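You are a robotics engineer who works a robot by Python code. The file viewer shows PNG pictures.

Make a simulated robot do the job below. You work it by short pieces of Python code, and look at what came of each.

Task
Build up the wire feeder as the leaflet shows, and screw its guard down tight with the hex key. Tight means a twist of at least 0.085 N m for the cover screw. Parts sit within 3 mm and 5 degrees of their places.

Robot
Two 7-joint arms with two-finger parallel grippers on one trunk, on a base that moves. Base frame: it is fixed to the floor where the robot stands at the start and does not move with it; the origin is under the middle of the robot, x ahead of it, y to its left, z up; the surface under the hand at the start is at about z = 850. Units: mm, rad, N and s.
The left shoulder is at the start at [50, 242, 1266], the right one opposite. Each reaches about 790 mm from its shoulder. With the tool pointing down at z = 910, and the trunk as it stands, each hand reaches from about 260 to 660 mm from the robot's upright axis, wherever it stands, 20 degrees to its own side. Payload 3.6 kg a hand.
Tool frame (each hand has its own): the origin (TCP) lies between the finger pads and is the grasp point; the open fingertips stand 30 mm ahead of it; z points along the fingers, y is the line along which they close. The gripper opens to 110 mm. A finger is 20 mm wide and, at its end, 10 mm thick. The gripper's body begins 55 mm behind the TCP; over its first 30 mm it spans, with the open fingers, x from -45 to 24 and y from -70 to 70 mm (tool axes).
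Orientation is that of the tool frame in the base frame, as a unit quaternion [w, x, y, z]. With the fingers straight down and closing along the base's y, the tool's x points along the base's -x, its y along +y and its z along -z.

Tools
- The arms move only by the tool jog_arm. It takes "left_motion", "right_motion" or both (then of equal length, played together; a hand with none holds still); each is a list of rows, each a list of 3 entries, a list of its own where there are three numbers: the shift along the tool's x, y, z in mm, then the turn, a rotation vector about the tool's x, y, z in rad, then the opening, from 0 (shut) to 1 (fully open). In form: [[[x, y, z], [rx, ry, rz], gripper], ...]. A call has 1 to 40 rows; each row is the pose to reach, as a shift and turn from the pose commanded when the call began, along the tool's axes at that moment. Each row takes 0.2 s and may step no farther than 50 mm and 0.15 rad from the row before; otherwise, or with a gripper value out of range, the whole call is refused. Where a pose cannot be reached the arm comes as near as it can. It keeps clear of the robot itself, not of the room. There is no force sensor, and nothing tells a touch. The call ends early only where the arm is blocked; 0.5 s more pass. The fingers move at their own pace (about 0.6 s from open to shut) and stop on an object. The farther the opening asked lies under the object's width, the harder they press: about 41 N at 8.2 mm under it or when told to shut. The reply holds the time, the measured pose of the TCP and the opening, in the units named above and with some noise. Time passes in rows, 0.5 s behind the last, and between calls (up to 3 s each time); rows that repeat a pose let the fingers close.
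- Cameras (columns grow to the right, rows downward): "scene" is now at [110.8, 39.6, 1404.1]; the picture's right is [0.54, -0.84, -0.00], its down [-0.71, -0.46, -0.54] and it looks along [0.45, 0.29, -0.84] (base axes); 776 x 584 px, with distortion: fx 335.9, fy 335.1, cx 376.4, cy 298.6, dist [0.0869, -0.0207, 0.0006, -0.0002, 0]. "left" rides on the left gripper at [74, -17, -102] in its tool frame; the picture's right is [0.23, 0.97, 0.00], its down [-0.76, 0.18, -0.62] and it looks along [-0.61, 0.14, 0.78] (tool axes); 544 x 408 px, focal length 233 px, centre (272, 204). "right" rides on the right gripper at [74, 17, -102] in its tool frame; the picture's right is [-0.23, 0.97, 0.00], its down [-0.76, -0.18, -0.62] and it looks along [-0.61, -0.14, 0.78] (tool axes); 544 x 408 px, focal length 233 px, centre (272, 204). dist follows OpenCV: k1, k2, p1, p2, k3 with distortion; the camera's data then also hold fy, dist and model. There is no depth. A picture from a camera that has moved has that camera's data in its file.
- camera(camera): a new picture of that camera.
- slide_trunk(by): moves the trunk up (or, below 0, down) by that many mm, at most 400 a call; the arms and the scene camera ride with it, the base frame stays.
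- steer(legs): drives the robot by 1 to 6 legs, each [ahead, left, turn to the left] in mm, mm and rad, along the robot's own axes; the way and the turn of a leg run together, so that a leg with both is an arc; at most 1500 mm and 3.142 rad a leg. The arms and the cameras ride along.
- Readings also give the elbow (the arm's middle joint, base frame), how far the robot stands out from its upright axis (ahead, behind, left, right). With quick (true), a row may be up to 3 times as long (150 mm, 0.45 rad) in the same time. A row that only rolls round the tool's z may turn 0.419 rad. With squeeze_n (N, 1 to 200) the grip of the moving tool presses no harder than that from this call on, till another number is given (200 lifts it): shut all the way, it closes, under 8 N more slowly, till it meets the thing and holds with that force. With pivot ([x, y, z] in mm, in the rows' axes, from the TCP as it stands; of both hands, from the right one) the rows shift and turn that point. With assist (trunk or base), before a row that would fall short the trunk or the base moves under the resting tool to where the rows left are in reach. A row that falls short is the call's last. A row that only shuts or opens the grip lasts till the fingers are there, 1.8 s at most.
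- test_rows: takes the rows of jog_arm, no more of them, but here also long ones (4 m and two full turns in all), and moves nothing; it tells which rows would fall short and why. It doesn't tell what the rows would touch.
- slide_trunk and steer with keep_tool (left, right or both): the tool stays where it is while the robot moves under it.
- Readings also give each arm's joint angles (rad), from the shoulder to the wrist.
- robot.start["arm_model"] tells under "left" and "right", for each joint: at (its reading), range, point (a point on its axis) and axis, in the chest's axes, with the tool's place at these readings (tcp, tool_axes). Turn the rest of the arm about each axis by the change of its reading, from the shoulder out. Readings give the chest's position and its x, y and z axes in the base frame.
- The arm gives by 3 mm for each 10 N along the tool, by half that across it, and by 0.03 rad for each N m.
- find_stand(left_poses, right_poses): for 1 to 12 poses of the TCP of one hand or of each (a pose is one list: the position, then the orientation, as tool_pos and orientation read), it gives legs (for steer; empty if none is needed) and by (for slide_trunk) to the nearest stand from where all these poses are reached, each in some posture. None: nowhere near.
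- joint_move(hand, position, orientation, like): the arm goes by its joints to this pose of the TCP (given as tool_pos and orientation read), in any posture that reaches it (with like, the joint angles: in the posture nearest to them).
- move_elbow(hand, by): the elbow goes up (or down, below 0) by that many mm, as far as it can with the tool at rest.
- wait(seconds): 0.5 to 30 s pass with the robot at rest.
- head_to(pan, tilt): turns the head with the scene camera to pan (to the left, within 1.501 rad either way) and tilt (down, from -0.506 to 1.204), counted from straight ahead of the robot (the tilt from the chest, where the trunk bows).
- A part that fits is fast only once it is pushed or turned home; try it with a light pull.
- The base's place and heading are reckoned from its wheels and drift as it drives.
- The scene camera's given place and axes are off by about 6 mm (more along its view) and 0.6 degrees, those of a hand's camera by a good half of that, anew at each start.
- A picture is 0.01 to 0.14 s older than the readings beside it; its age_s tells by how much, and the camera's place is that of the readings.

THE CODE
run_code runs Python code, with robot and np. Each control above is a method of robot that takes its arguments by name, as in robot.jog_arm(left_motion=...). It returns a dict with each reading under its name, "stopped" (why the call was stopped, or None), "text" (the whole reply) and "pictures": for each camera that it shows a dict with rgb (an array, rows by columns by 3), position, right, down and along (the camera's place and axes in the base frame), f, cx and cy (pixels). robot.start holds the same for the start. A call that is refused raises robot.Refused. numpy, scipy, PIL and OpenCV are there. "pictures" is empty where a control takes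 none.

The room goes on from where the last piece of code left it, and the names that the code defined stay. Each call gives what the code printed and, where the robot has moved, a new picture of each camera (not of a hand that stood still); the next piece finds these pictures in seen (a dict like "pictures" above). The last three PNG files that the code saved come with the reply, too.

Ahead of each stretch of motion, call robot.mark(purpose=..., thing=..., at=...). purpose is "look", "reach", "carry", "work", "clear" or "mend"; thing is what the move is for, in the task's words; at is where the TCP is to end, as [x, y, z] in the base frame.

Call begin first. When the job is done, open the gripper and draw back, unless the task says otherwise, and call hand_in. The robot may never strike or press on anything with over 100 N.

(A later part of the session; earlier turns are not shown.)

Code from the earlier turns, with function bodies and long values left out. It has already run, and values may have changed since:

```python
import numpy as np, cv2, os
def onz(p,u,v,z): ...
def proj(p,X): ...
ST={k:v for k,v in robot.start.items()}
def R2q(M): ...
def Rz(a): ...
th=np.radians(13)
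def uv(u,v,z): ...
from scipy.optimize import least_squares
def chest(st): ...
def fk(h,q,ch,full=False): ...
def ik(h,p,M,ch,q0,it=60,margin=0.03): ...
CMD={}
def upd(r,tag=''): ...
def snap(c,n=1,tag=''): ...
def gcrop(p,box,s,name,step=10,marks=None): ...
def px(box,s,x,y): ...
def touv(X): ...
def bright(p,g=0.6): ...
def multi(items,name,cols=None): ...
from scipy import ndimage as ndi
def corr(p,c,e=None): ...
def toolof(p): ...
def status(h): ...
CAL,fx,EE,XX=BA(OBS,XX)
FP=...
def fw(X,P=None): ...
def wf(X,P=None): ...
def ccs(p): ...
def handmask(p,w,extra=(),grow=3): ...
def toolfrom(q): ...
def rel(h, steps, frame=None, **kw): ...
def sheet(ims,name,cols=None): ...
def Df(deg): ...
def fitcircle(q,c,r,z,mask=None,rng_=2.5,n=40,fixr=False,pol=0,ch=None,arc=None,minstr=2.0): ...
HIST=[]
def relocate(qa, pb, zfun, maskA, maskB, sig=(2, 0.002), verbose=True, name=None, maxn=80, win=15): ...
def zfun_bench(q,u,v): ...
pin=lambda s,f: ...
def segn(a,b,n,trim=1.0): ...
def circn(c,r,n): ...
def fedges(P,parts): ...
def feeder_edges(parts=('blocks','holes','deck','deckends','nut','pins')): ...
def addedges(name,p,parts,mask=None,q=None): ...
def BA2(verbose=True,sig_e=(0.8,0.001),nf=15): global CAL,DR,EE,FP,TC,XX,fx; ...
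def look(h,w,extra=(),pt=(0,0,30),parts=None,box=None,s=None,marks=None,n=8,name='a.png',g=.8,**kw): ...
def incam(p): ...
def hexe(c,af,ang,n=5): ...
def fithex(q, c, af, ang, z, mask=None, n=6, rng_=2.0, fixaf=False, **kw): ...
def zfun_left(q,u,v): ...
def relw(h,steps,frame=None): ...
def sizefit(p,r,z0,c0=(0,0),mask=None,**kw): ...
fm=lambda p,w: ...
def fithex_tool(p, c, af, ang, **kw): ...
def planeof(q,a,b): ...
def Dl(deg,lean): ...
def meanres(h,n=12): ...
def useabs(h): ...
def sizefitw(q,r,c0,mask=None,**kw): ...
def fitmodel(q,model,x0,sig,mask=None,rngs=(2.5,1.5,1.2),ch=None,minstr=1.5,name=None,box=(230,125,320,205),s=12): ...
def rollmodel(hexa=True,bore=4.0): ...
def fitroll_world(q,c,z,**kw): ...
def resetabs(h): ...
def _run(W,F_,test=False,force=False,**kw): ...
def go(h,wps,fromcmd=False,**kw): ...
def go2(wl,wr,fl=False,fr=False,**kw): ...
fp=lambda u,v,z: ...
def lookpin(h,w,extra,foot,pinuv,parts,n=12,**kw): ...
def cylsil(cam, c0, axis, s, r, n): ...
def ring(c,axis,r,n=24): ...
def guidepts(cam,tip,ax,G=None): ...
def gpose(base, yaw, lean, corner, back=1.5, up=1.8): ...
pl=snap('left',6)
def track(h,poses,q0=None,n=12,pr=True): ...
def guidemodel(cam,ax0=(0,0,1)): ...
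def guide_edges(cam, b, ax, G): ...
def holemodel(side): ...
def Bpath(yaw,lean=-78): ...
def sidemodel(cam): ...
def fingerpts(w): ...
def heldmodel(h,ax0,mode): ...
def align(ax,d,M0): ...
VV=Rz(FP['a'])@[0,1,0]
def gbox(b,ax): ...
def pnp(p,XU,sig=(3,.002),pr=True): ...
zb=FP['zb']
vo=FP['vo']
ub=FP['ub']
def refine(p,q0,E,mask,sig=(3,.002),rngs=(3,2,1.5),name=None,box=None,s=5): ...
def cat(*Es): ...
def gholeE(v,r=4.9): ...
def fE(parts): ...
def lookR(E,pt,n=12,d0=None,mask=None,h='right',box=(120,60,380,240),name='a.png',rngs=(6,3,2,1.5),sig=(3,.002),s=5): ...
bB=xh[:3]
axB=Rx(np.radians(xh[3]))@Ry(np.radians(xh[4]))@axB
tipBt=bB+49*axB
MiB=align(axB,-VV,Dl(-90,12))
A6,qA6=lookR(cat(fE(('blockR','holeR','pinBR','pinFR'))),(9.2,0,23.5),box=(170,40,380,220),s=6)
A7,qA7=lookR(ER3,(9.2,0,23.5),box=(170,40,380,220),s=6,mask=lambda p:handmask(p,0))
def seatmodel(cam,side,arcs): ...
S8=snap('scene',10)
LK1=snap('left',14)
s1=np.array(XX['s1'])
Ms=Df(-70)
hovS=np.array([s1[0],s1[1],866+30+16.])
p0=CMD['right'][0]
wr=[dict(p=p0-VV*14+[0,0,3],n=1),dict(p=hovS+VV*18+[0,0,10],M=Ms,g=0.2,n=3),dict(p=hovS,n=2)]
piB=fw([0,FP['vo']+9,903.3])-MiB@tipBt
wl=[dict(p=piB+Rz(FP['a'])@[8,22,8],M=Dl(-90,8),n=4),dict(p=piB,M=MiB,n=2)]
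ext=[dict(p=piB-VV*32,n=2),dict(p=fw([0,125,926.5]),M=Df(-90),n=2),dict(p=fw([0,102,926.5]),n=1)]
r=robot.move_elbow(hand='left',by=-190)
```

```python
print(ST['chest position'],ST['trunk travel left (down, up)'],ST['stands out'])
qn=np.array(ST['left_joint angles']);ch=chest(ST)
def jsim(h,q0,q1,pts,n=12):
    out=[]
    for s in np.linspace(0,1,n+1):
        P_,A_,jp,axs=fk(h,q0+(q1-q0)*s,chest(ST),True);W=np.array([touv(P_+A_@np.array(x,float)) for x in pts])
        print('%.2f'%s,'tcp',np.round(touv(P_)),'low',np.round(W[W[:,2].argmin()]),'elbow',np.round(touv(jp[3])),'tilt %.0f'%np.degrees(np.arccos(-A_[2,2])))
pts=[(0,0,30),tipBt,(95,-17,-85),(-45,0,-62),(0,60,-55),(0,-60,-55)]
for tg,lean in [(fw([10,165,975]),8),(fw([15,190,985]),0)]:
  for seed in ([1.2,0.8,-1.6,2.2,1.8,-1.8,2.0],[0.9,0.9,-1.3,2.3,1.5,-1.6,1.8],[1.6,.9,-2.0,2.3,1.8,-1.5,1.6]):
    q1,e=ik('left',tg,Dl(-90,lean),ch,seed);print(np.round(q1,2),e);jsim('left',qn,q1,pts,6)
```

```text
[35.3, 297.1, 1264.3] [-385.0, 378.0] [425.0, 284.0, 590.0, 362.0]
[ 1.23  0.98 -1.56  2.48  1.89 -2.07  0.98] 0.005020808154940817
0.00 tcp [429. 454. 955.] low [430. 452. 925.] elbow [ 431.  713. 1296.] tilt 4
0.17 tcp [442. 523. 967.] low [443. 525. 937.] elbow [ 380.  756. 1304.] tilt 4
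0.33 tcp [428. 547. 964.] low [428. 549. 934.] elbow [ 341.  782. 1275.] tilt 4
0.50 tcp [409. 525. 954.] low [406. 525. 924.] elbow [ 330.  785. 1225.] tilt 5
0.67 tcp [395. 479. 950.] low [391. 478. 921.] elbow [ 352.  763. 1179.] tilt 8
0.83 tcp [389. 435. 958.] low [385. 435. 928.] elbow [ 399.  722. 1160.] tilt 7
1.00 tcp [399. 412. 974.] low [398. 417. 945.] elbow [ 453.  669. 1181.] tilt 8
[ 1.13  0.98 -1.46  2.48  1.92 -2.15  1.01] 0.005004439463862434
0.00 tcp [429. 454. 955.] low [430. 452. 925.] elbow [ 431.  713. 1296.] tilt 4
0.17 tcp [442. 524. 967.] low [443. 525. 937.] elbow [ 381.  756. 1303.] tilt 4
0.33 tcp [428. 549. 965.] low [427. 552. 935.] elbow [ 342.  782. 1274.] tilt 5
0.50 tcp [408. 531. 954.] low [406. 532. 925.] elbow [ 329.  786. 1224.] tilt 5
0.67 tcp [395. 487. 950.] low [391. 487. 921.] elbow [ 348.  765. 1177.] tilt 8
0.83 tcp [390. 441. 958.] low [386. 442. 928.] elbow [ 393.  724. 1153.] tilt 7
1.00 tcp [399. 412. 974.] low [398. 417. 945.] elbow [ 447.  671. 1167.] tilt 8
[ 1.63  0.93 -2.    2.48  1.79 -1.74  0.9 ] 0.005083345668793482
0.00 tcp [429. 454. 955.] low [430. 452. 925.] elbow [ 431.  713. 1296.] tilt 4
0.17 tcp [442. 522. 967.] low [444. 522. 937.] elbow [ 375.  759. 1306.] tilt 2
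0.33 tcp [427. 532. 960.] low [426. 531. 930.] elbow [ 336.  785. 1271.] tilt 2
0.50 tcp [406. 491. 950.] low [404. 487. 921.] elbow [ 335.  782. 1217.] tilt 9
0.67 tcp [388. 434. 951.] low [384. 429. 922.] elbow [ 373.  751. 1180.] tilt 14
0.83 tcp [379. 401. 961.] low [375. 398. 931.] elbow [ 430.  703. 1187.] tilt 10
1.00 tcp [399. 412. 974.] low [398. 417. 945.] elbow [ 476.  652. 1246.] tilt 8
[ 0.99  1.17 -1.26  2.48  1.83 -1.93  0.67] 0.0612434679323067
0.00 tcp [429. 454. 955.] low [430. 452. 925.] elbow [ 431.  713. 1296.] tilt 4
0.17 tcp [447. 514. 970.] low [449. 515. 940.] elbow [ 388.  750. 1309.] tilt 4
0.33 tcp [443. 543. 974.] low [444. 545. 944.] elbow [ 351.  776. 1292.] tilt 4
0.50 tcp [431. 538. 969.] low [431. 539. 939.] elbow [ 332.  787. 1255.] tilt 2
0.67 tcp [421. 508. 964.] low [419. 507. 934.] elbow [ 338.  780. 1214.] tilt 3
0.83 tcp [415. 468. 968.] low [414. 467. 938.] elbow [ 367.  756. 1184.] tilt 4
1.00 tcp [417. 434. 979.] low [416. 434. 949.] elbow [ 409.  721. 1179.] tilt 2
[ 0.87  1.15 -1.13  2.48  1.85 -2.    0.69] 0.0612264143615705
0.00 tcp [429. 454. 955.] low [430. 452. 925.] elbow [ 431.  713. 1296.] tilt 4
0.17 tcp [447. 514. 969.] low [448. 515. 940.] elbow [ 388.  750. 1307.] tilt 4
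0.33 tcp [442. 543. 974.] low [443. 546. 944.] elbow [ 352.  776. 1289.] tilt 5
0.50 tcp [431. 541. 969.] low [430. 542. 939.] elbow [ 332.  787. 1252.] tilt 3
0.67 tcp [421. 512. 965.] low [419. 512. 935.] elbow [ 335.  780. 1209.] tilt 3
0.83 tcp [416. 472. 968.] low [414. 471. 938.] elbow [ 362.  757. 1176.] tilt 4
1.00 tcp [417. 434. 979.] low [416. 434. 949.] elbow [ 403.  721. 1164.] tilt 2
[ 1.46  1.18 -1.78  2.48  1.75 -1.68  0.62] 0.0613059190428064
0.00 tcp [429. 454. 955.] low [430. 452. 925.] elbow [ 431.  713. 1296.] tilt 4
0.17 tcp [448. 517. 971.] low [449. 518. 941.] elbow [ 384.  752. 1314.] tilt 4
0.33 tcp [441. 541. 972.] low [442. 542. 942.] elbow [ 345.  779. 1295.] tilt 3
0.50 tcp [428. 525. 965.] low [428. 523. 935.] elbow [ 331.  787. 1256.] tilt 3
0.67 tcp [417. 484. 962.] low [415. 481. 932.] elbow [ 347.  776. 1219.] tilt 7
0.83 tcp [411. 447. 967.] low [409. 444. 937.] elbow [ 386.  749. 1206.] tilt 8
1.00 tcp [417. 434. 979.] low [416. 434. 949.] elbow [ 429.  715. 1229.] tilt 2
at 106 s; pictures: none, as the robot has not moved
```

```python
tg=fw([10,152,955]);Mt=Dl(-90,10)
q1,e=ik('left',tg,Mt,ch,[1.3,.9,-1.7,2.3,1.8,-1.8,1.0]);print(np.round(q1,2),e);jsim('left',qn,q1,pts,6)
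q_=q1
for p_,M_ in [(piB,MiB),(piB-VV*32,MiB),(fw([0,125,926.5]),Df(-90)),(fw([0,102,926.5]),Df(-90))]:
    q_,e=ik('left',p_,M_,ch,q_);print(np.round(q_,2),e)
robot.mark(purpose='carry',thing='second wire guide',at=[float(a) for a in tg])
r=robot.joint_move(hand='left',position=[float(a) for a in tg],orientation=[float(a) for a in R2q(Mt)],like=[float(a) for a in q1]);upd(r);print(r['text'][:420])
resetabs('left');status('left');status('right')
```

```text
[ 1.36  0.89 -1.77  2.42  1.82 -1.96  0.99] 6.847226058082636e-05
0.00 tcp [429. 454. 955.] low [430. 452. 925.] elbow [ 431.  713. 1296.] tilt 4
0.17 tcp [443. 526. 963.] low [444. 528. 933.] elbow [ 376.  759. 1302.] tilt 3
0.33 tcp [426. 545. 954.] low [426. 546. 924.] elbow [ 337.  785. 1266.] tilt 2
0.50 tcp [405. 512. 938.] low [402. 510. 908.] elbow [ 331.  782. 1209.] tilt 7
0.67 tcp [389. 455. 933.] low [384. 453. 904.] elbow [ 362.  752. 1164.] tilt 11
0.83 tcp [382. 411. 941.] low [377. 411. 911.] elbow [ 418.  701. 1154.] tilt 9
1.00 tcp [397. 400. 955.] low [397. 405. 925.] elbow [ 473.  642. 1193.] tilt 10
[ 1.31  0.75 -1.8   2.33  1.77 -1.95  1.07] 0.00010926763765893472
[ 1.32  0.63 -1.79  2.26  1.82 -1.96  1.11] 5.1444767935985876e-05
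[ 1.18  0.9  -1.69  2.41  1.55 -1.78  0.88] 5.496859140902892e-06
[ 1.19  0.81 -1.69  2.37  1.58 -1.8   0.93] 1.7941864974607388e-05
clock: 110.5
left_tool_pos: [296.6, 478.4, 953.6]
left_orientation: [-0.071, 0.622, 0.777, 0.055]
left_width: 14.6
left_joint angles: [1.365, 0.881, -1.782, 2.417, 1.815, -1.946, 0.988]
left_elbow: [318.5, 729.0, 1196.3]
right_tool_pos: [343.7, 224.6, 924.8]
right_orientation: [0.0, 0.626, 0.78, -0.003]
right_width: 0.2
right_joint angles: [1.6, 0.26, -2.012, 1.927, -2.187, 1.388, -0.578]
right_elbow: [324.2, -35.3, 
left true [296.09 479.   954.46] yaw -77.37 | off [0. 0. 0.] deg [0. 0. 0.] | read-true [ 0.51 -0.6  -0.86] w 14.6 q [ 1.36  0.88 -1.78  2.42  1.81 -1.95  0.99] t 110.5
right true [343.62 224.5  925.15] yaw -77.52 | off [ 0.96 -4.16 -0.83] deg [-0.49  0.08 -0.34] | read-true [ 0.08  0.1  -0.35] w 0.2 q [ 1.6   0.26 -2.01  1.93 -2.19  1.39 -0.58] t 110.5
at 111 s; pictures: scene, left
```

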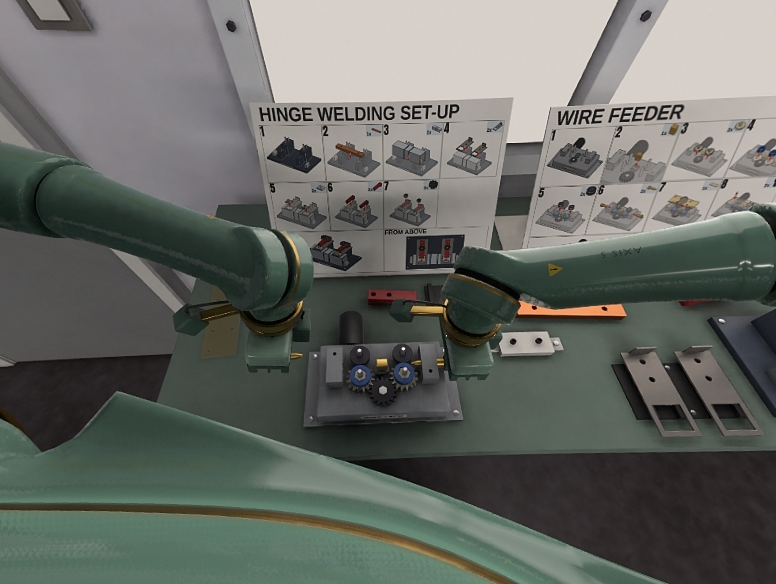

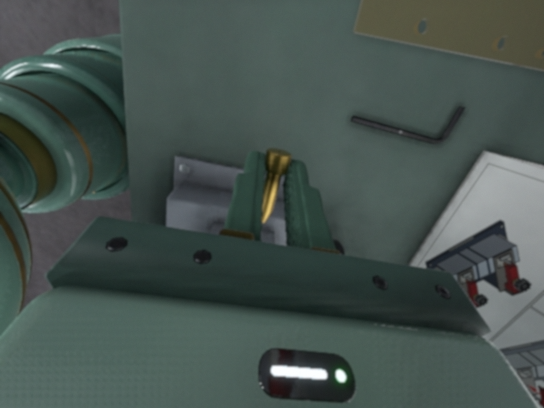

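```python
LK2=snap('left',14)
piB=fw([0,FP['vo']+8,903.3])-MiB@tipBt
wl=[dict(p=piB+Rz(FP['a'])@[2,8,6],M=MiB,n=3),dict(p=piB,M=MiB,n=2)]
go2(wl+ext,wr,True,True,test=True)
robot.mark(purpose='carry',thing='second wire guide',at=[float(a) for a in piB])
go2(wl,wr,True,True)
Bv4=snap('left',16);q=ccs(Bv4)
EL=cat(fE(('blockL','holeL','deckends')),gholeE(vo))
gcrop(bright(Bv4,.7),(130,120,400,280),5,'a.png',marks=proj(q,EL[0]))
SC1=snap('right',14);gcrop(bright(SC1,.8),(210,90,340,220),9,'b.png')
S9=snap('scene',10);t,M=toolof(Bv4);gcrop(bright(S9,.8),(280,325,360,395),14,'c.png',marks=proj(ccs(S9),np.r_[fE(('blockL','holeL'))[0],[t+M@tipBt]]));print(wf(t+M@tipBt))
```

```text
[10, 6] every row is in reach
left true [293.72 449.08 928.9 ] yaw -76.94 | off [-0.48 -0.88  0.52] deg [-0.42 -0.4  -0.28] | read-true [1.88 0.12 0.7 ] w 14.6 q [ 1.31  0.74 -1.81  2.33  1.76 -1.94  1.07] t 112.9
     abs residual [-1.66 -5.09  1.66]
right true [419.48 109.49 912.97] yaw -57.78 | off [-1.03 -2.49  0.97] deg [ 0.04  0.18 -0.4 ] | read-true [ 1.22  0.31 -1.17] w 22.2 q [ 1.67  0.5  -2.11  1.75 -2.    1.22 -1.32] t 112.9
     abs residual [-1.68 -0.4   2.68]
[ -0.68  92.13 904.08]
at 113 s; pictures: scene, right, left, a.png, b.png, c.png
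```

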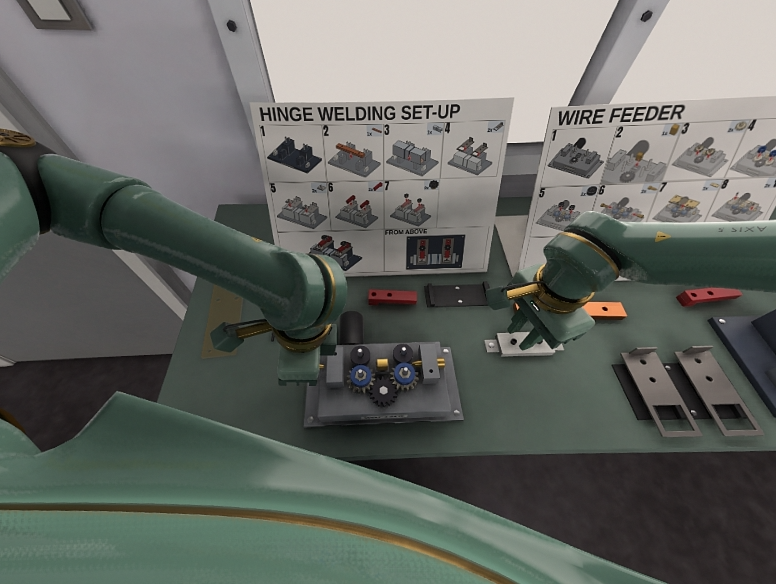

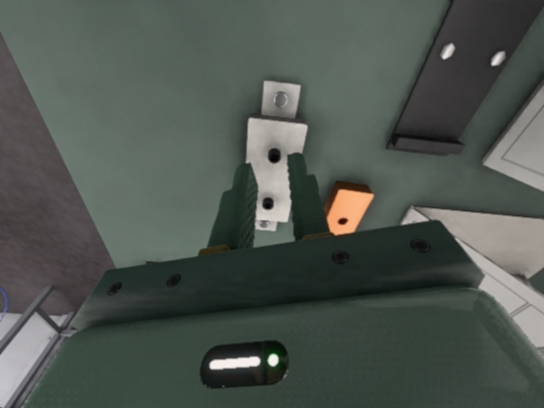

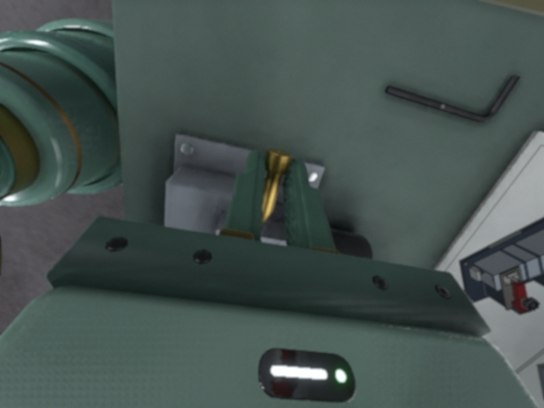

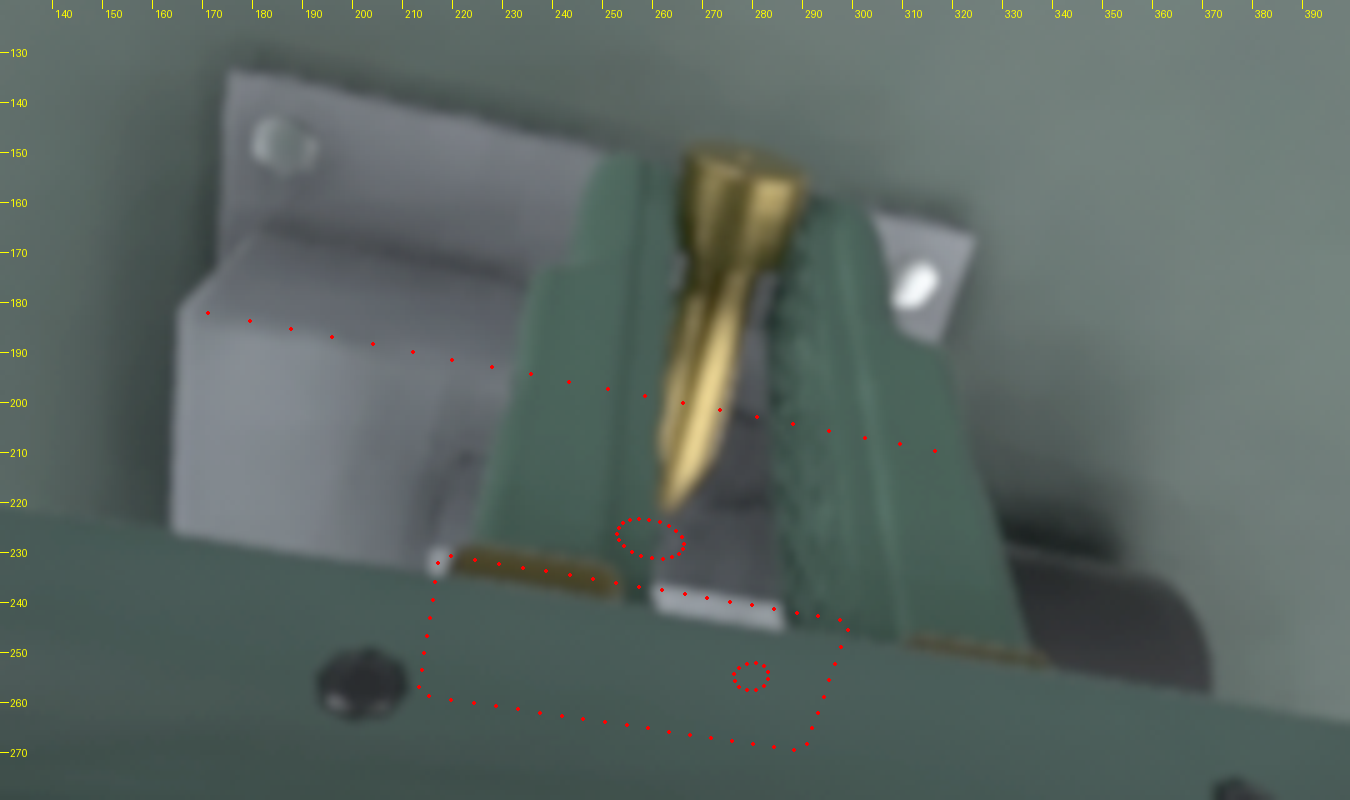

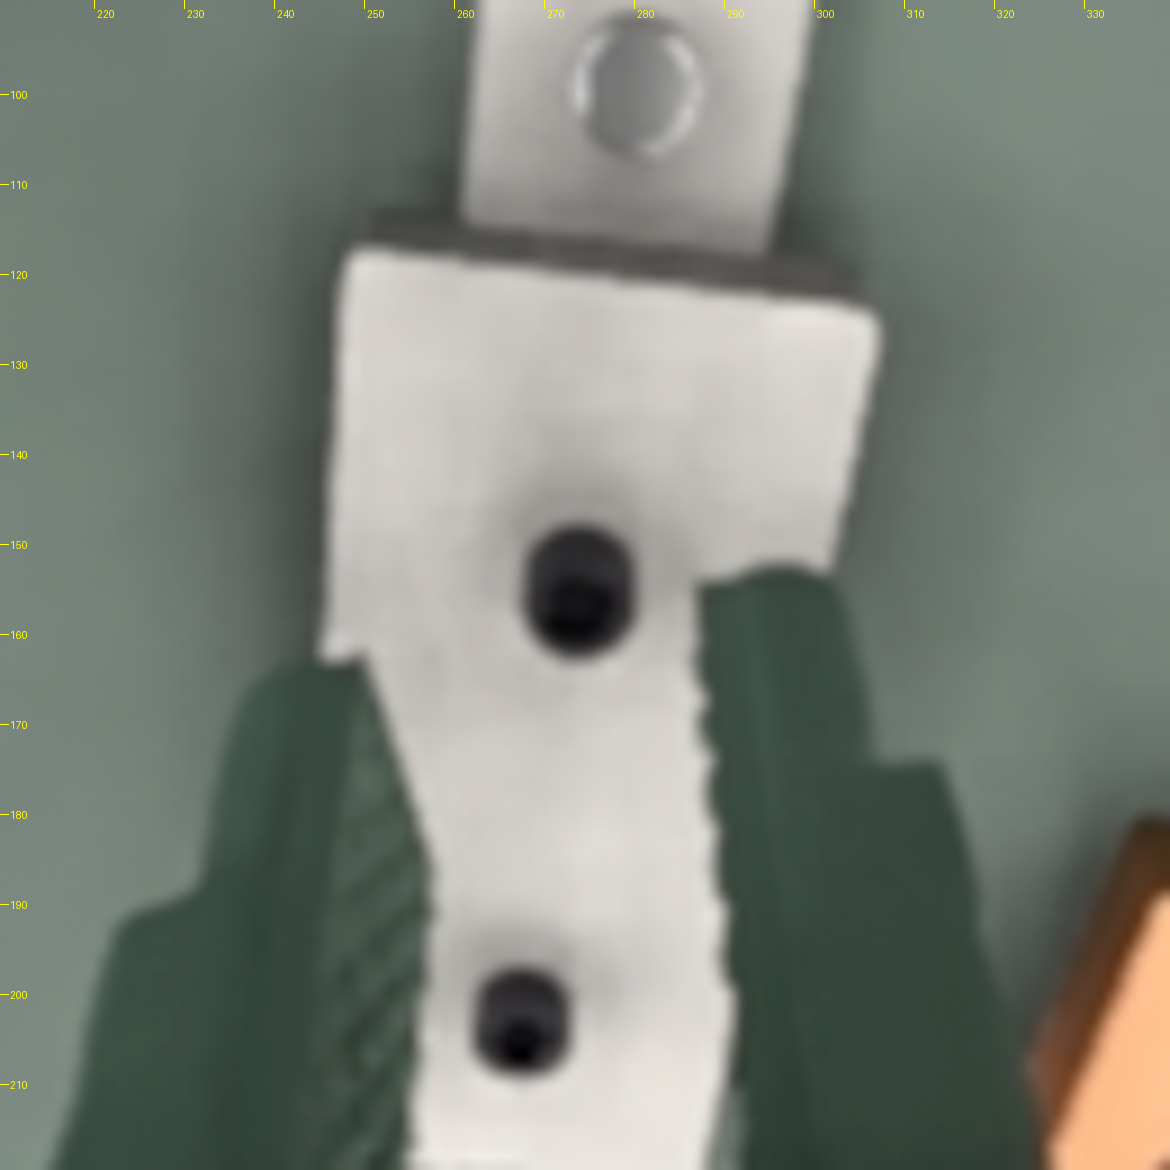

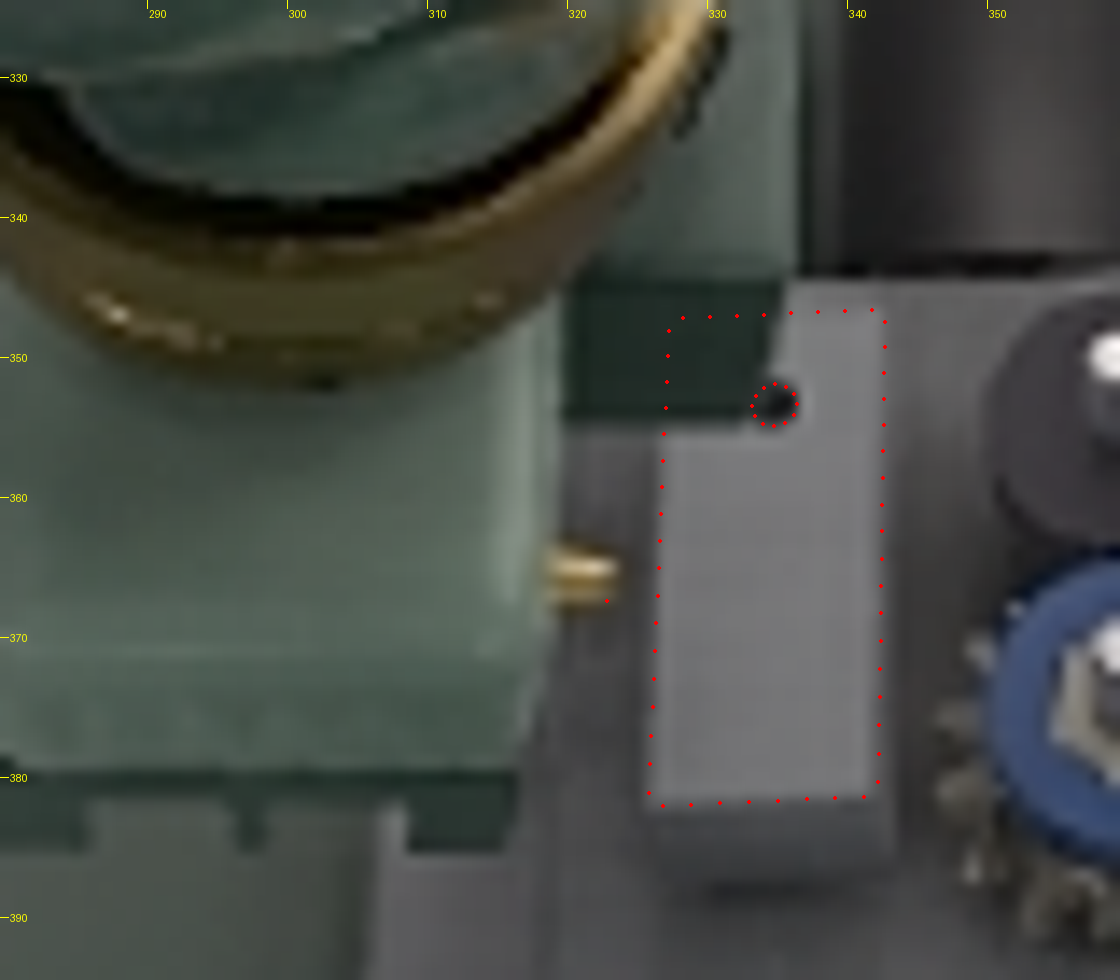

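```python
qS9=refine(S9,dict(),fE(('blocks','holes','pins','nut')),None,sig=(2,.0005),rngs=(2,1.5,1.2))
for z in (901,903,905): print('scene tip',wf(onz(qS9,*px((280,325,360,395),14,622,579),z)))
bx=(130,120,400,280)
base=ccs(Bv4);mk=lambda d:corr(base,np.zeros(6),np.r_[d,0,0,0])
def lineres(q,a,b,uvp):
    A_,B_=proj(q,fw(np.array([a,b],float)));d=(B_-A_)/np.linalg.norm(B_-A_);r=np.array(uvp)-A_;return d[0]*r[1]-d[1]*r[0]
def fun(d):
    q=mk(d);r=list((proj(q,fw([-ub,vo,zb]))[0]-px(bx,5,429,545))/.7)
    for xy in [(660,584),(780,603)]: r.append(lineres(q,(-ub,vo,zb),(ub,vo,zb),px(bx,5,*xy))/.5)
    for xy in [(178,340),(172,520)]: r.append(lineres(q,(FP['df'],100,FP['zd']),(FP['df'],50,FP['zd']),px(bx,5,*xy))/.7)
    r.append(lineres(q,(-ub,vo,890),(ub,vo,890),px(bx,5,750,503))/1.)
    return np.r_[r,d/2]
so=least_squares(fun,np.zeros(3));qBv4=mk(so.x);t,M=toolfrom(qBv4);print(so.x,np.round(so.fun,1),'tip',wf(t+M@tipBt),Rz(-FP['a'])@M@axB)
gcrop(bright(Bv4,.7),(195,190,305,260),12,'a.png',marks=proj(qBv4,EL[0]))
```

```text
refine n 194 med 0.10 [ 0.01 -0.14  0.16] [ 0. -0.  0.]
scene tip [  3.16  90.91 901.  ]
scene tip [  2.35  90.63 903.  ]
scene tip [  1.54  90.34 905.  ]
[ 1.44 -0.1   0.92] [ 0.5  0.2  0.2 -0.1 -0.3 -0.1 -0.1  0.7 -0.1  0.5] tip [  0.7   91.72 905.  ] [-0.   -1.    0.01]
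at 113 s; pictures: a.png
```

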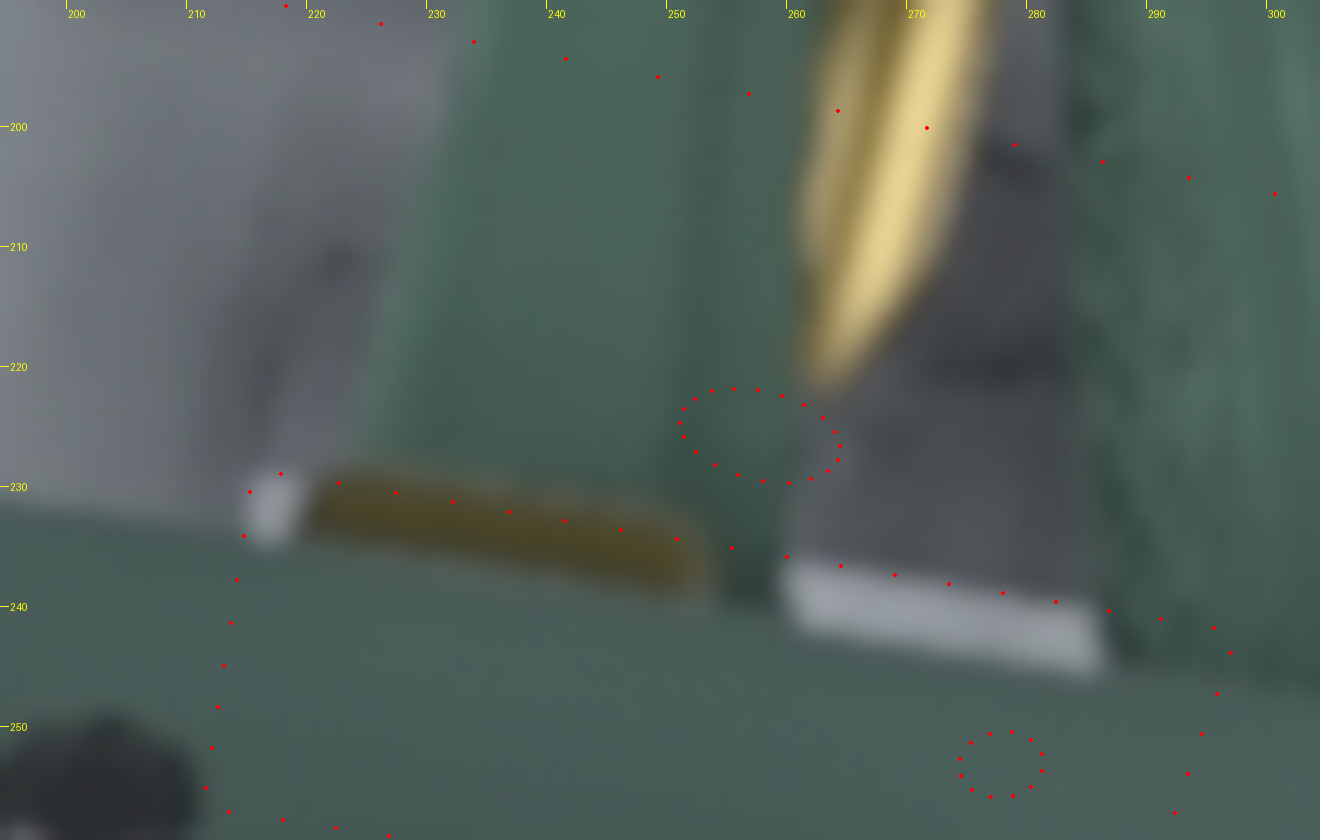

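```python
CMD['left']=(t,M)
robot.mark(purpose='carry',thing='second wire guide',at=[float(a) for a in t-VV*28])
rel('left',[dict(d=(-1.3,-3,-1.4),n=1),dict(d=(-1.3,-12,-1.4),n=2),dict(d=(-1.3,-28,-1.4),n=3)])
Bv5=snap('left',16);q=corr(ccs(Bv5),np.zeros(6),np.r_[so.x,0,0,0]);t,M=toolfrom(q);print(wf(t+M@tipBt))
gcrop(bright(Bv5,.7),(130,90,400,280),5,'a.png',marks=proj(q,np.r_[EL[0],guidepts(q['position'],t+M@tipBt,M@axB)]))
```

```text
left true [299.69 422.48 928.01] yaw -76.94 | off [-0.31  1.1  -0.42] deg [0.05 0.12 0.  ] | read-true [ 0.61  0.32 -0.81] w 14.5 q [ 1.33  0.64 -1.81  2.27  1.8  -1.94  1.1 ] t 114.4
     abs residual [-0.47 -4.1   2.58]
[  0.67  64.48 904.07]
at 114 s; pictures: scene, left, a.png
```

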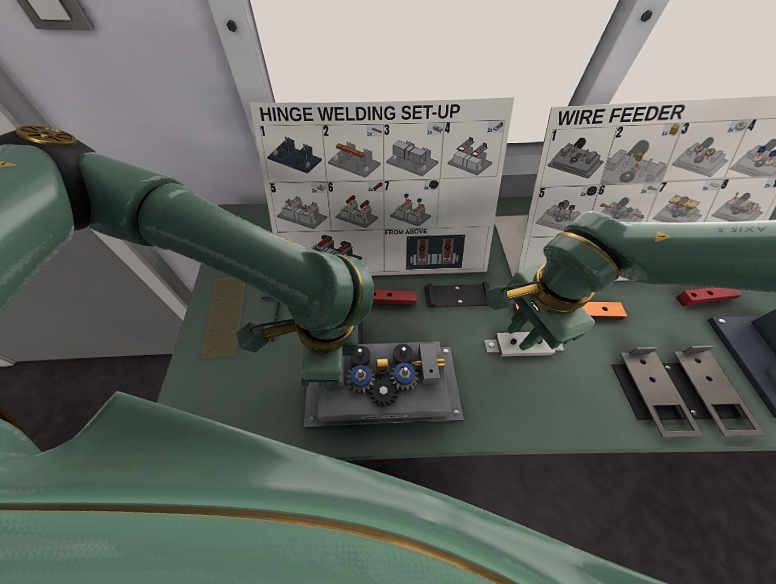

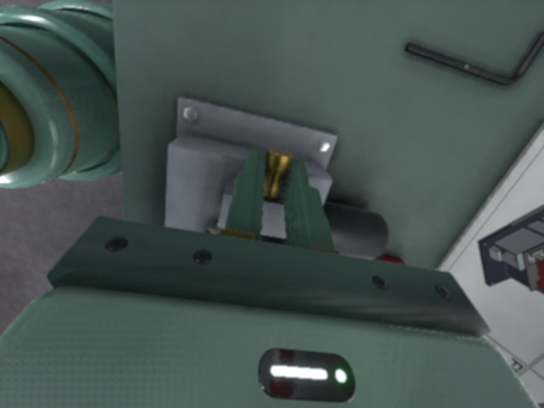

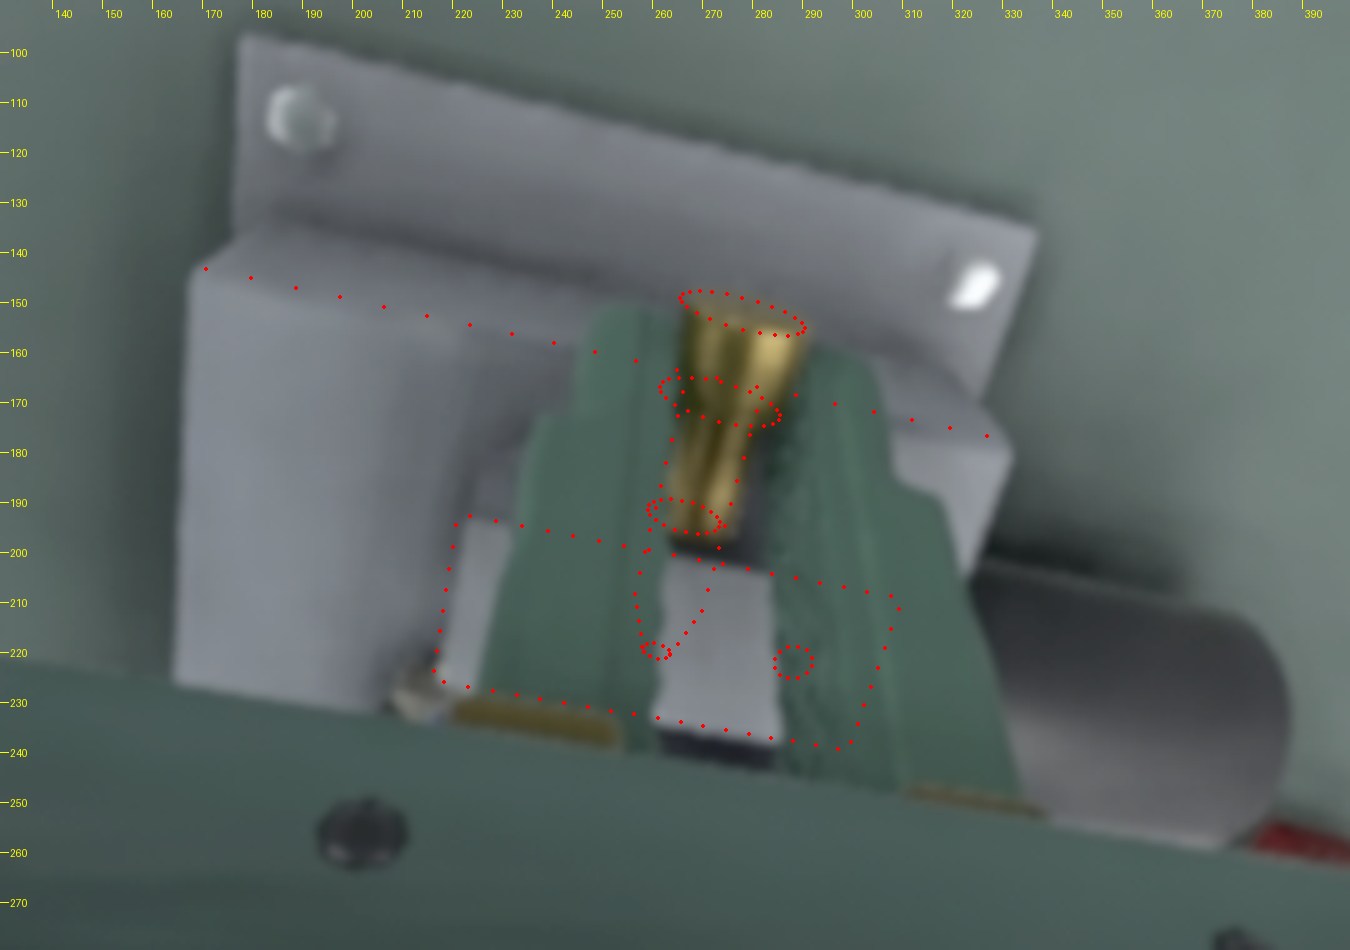

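```python
EL2=cat(fE(('blockL',)),tuple(a for a in (lambda e:(fw(e[0]),e[1]@Rz(FP['a']).T))(segn((FP['df'],98,FP['zd']),(FP['df'],45,FP['zd']),12,1))))
qBv5=refine(Bv5,dict(e=np.r_[so.x,0,0,0]),EL2,handmask(Bv5,15,[gbox(bB,axB)],grow=2),sig=(1.5,.001));t,M=toolfrom(qBv5);print(wf(t+M@tipBt),wf(t+M@bB))
CMD['left']=(t,M);hv=wf(t+M@bB)[1];Mv=Df(-90)
pv=fw([0,hv+9.3+6,926])
robot.mark(purpose='work',thing='second wire guide',at=[float(a) for a in fw([0,103,926.5])])
go('left',[dict(g=0.23,n=1),dict(n=1),dict(p=pv,M=Mv,n=3),dict(g=0,n=1),dict(p=fw([0,hv+9.3,926]),n=2),dict(p=fw([0,107,926.5]),n=3),dict(p=fw([0,103.2,926.5]),n=2),dict(n=1)],True)
HIST[-1]['contact']=True
Bv6,qBv6=lookR(EL2,(-9.2,0,23.5),h='left',d0=qBv5['e'][:3],mask=lambda p:handmask(p,0,grow=2),box=(130,90,400,280),s=5,sig=(1.5,.001),rngs=(3,2,1.5))
```

```text
refine n 15 med 0.12 [ 0.22  0.02 -0.05] [ 0.   -0.    0.01]
[ -0.48  64.87 903.09] [ -0.24 113.86 902.73]
left true [296.39 433.88 926.66] yaw -77.13 | off [-1.75  4.53  0.16] deg [0.61 0.04 0.25] | read-true [ 1.11  0.92 -0.56] w 0.1 q [ 1.22  0.81 -1.73  2.37  1.58 -1.78  0.94] t 118.8
     abs residual [-2.01  0.44  2.59]
refine n 22 med 0.09 [ 0.9  -0.27 -0.3 ] [ 0.   -0.    0.01]
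point [  0.2   98.6  902.76] tcp [  0.11 107.55 926.36] yaw rel -89.74 lean [0.1 0.6]
at 119 s; pictures: scene, left, a.png
```

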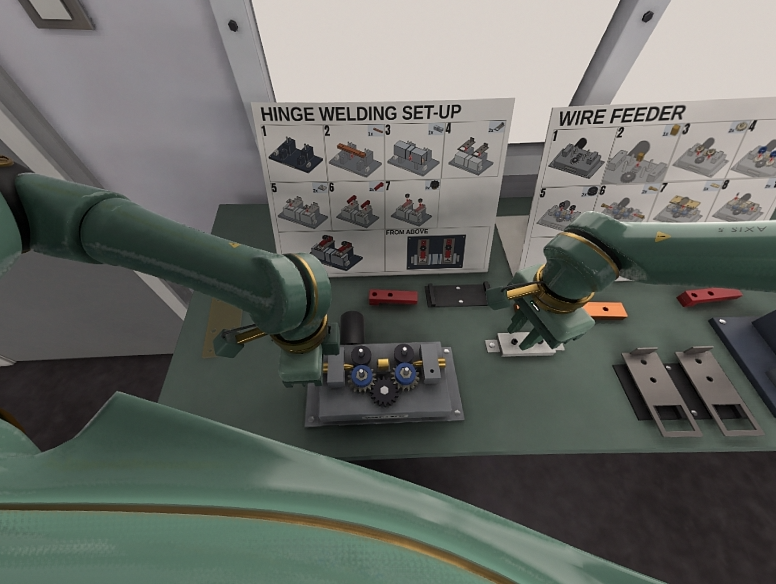

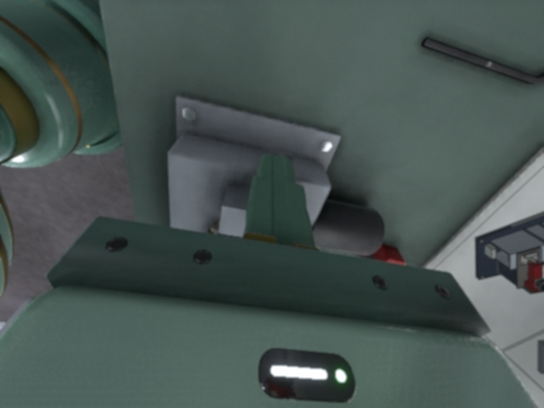

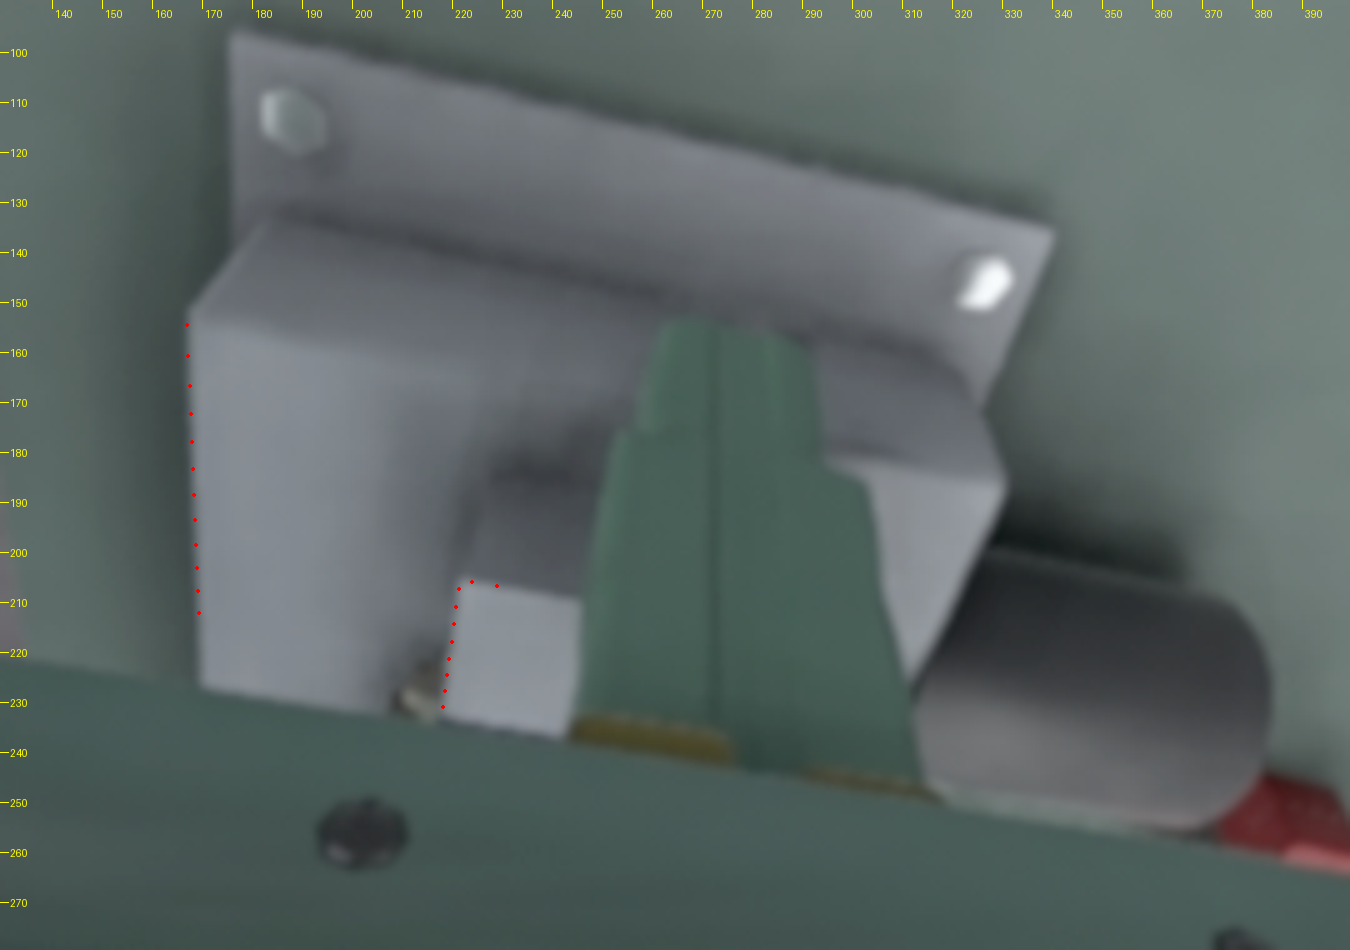

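```python
S10=snap('scene',20);qS10=refine(S10,dict(),fE(('blocks','holes','pins','nut')),None,sig=(2,.0005),rngs=(2,1.5,1.2))
mk_=np.array([(0,s*v,z) for s in(1,-1) for v,z in[(47.4,903),(96.4,910.8),(85.1,910.8),(60.8,907.7)]])
multi([(bright(S10,.8),(312,350,362,382),24,proj(qS10,fw(mk_))),(bright(S10,.8),(402,348,452,380),24,proj(qS10,fw(mk_)))],'a.png',1)
img=S10['rgb'].astype(float);gold=img[...,0]-img[...,2]
for s in (1,-1):
    for nm,vs,z in [('tip',np.arange(42,54,.25),903.5),('head',np.arange(90,102,.25),909.5)]:
        pr=np.mean([ndi.map_coordinates(gold,proj(qS10,fw(np.c_[u+0*vs,s*vs,z+0*vs])).T[::-1],order=3) for u in ((-1,0,1) if nm=='tip' else (-5,-3,0,3))],0)
        print(s,nm,np.round(pr[::4]).astype(int),vs[::4][[0,-1]])
```

```text
refine n 189 med 0.11 [ 0.2  -0.26 -0.14] [-0. -0.  0.]
1 tip [-23 -18 -12  -3   9  22  35  45  53  59  63  66] [42. 53.]
1 head [57 51 40 26 13  4  0 -1 -2 -2 -2 -2] [ 90. 101.]
-1 tip [-33 -26 -17  -7   4  16  28  38  45  50  55  59] [42. 53.]
-1 head [89 90 90 90 85 76 60 41 22  9  2  0] [ 90. 101.]
at 119 s; pictures: a.png
```

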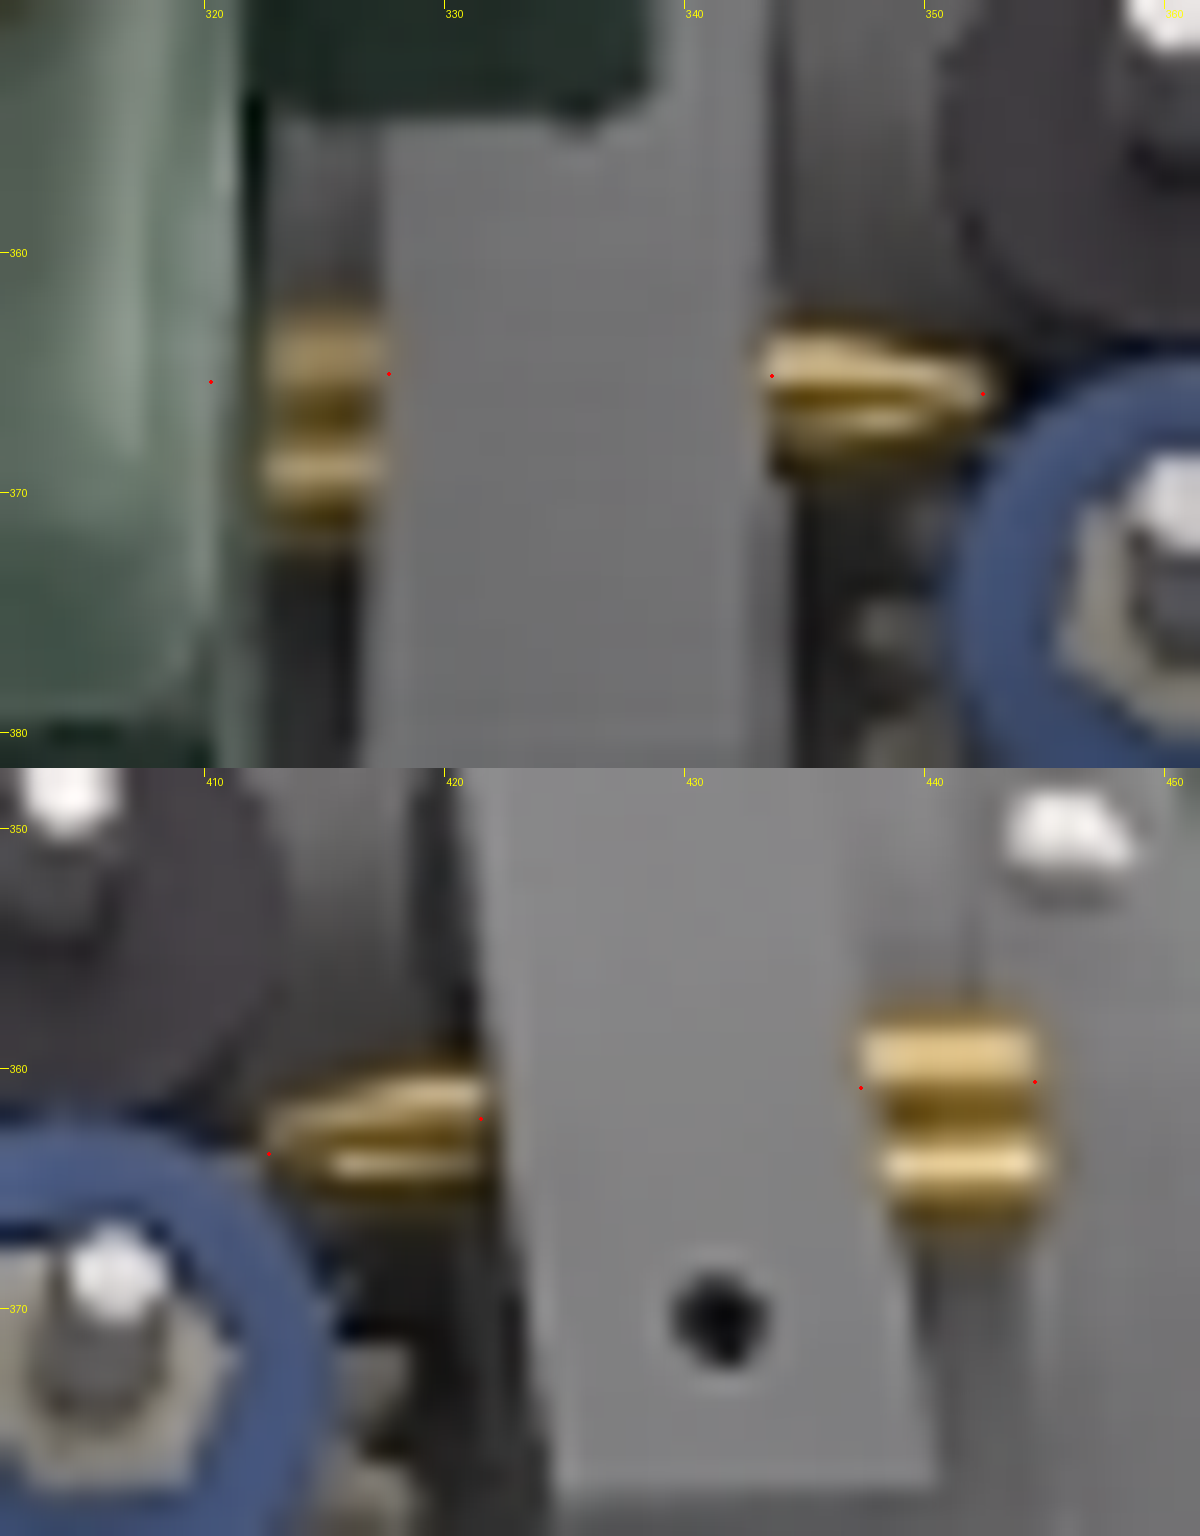

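```python
def guardE(x,top=True):
    cu,cv,a,Lg,Wg,rp,rs=x[:7];E=[]
    c=[(Lg/2,Wg/2,0),(-Lg/2,Wg/2,0),(-Lg/2,-Wg/2,0),(Lg/2,-Wg/2,0)];E+=[segn(np.array(c[i]),np.array(c[(i+1)%4]),(24,10)[i%2],3) for i in range(4)]
    for s in(1,-1):
        for t_ in(1,-1): E.append(circn((s*34,t_*16.5,0),rp,12))
        E.append(circn((s*73,-s*17.07,0),rs,8))
    return cat(*E)
def guardmodel(z):
    def m(x):
        X,Dv=guardE(x);A=Rz(th+np.radians(x[2]));return X@A.T+uv(x[0],x[1],z),Dv@A.T
    return m
Gp=pl;qG=ccs(Gp)
x0=[523.6,533.5,4,170,57,4.3,2.8]
ims=[]
for nm,p in (('pl',pl),('LK1',LK1)):
    q=ccs(p);ims.append((bright(p,.8),(270,0,544,210) if nm=='LK1' else (270,10,440,210),5,proj(q,guardmodel(853)(x0)[0])))
multi(ims[:1],'a.png');multi(ims[1:],'b.png')
```

```text
at 119 s; pictures: a.png, b.png
```

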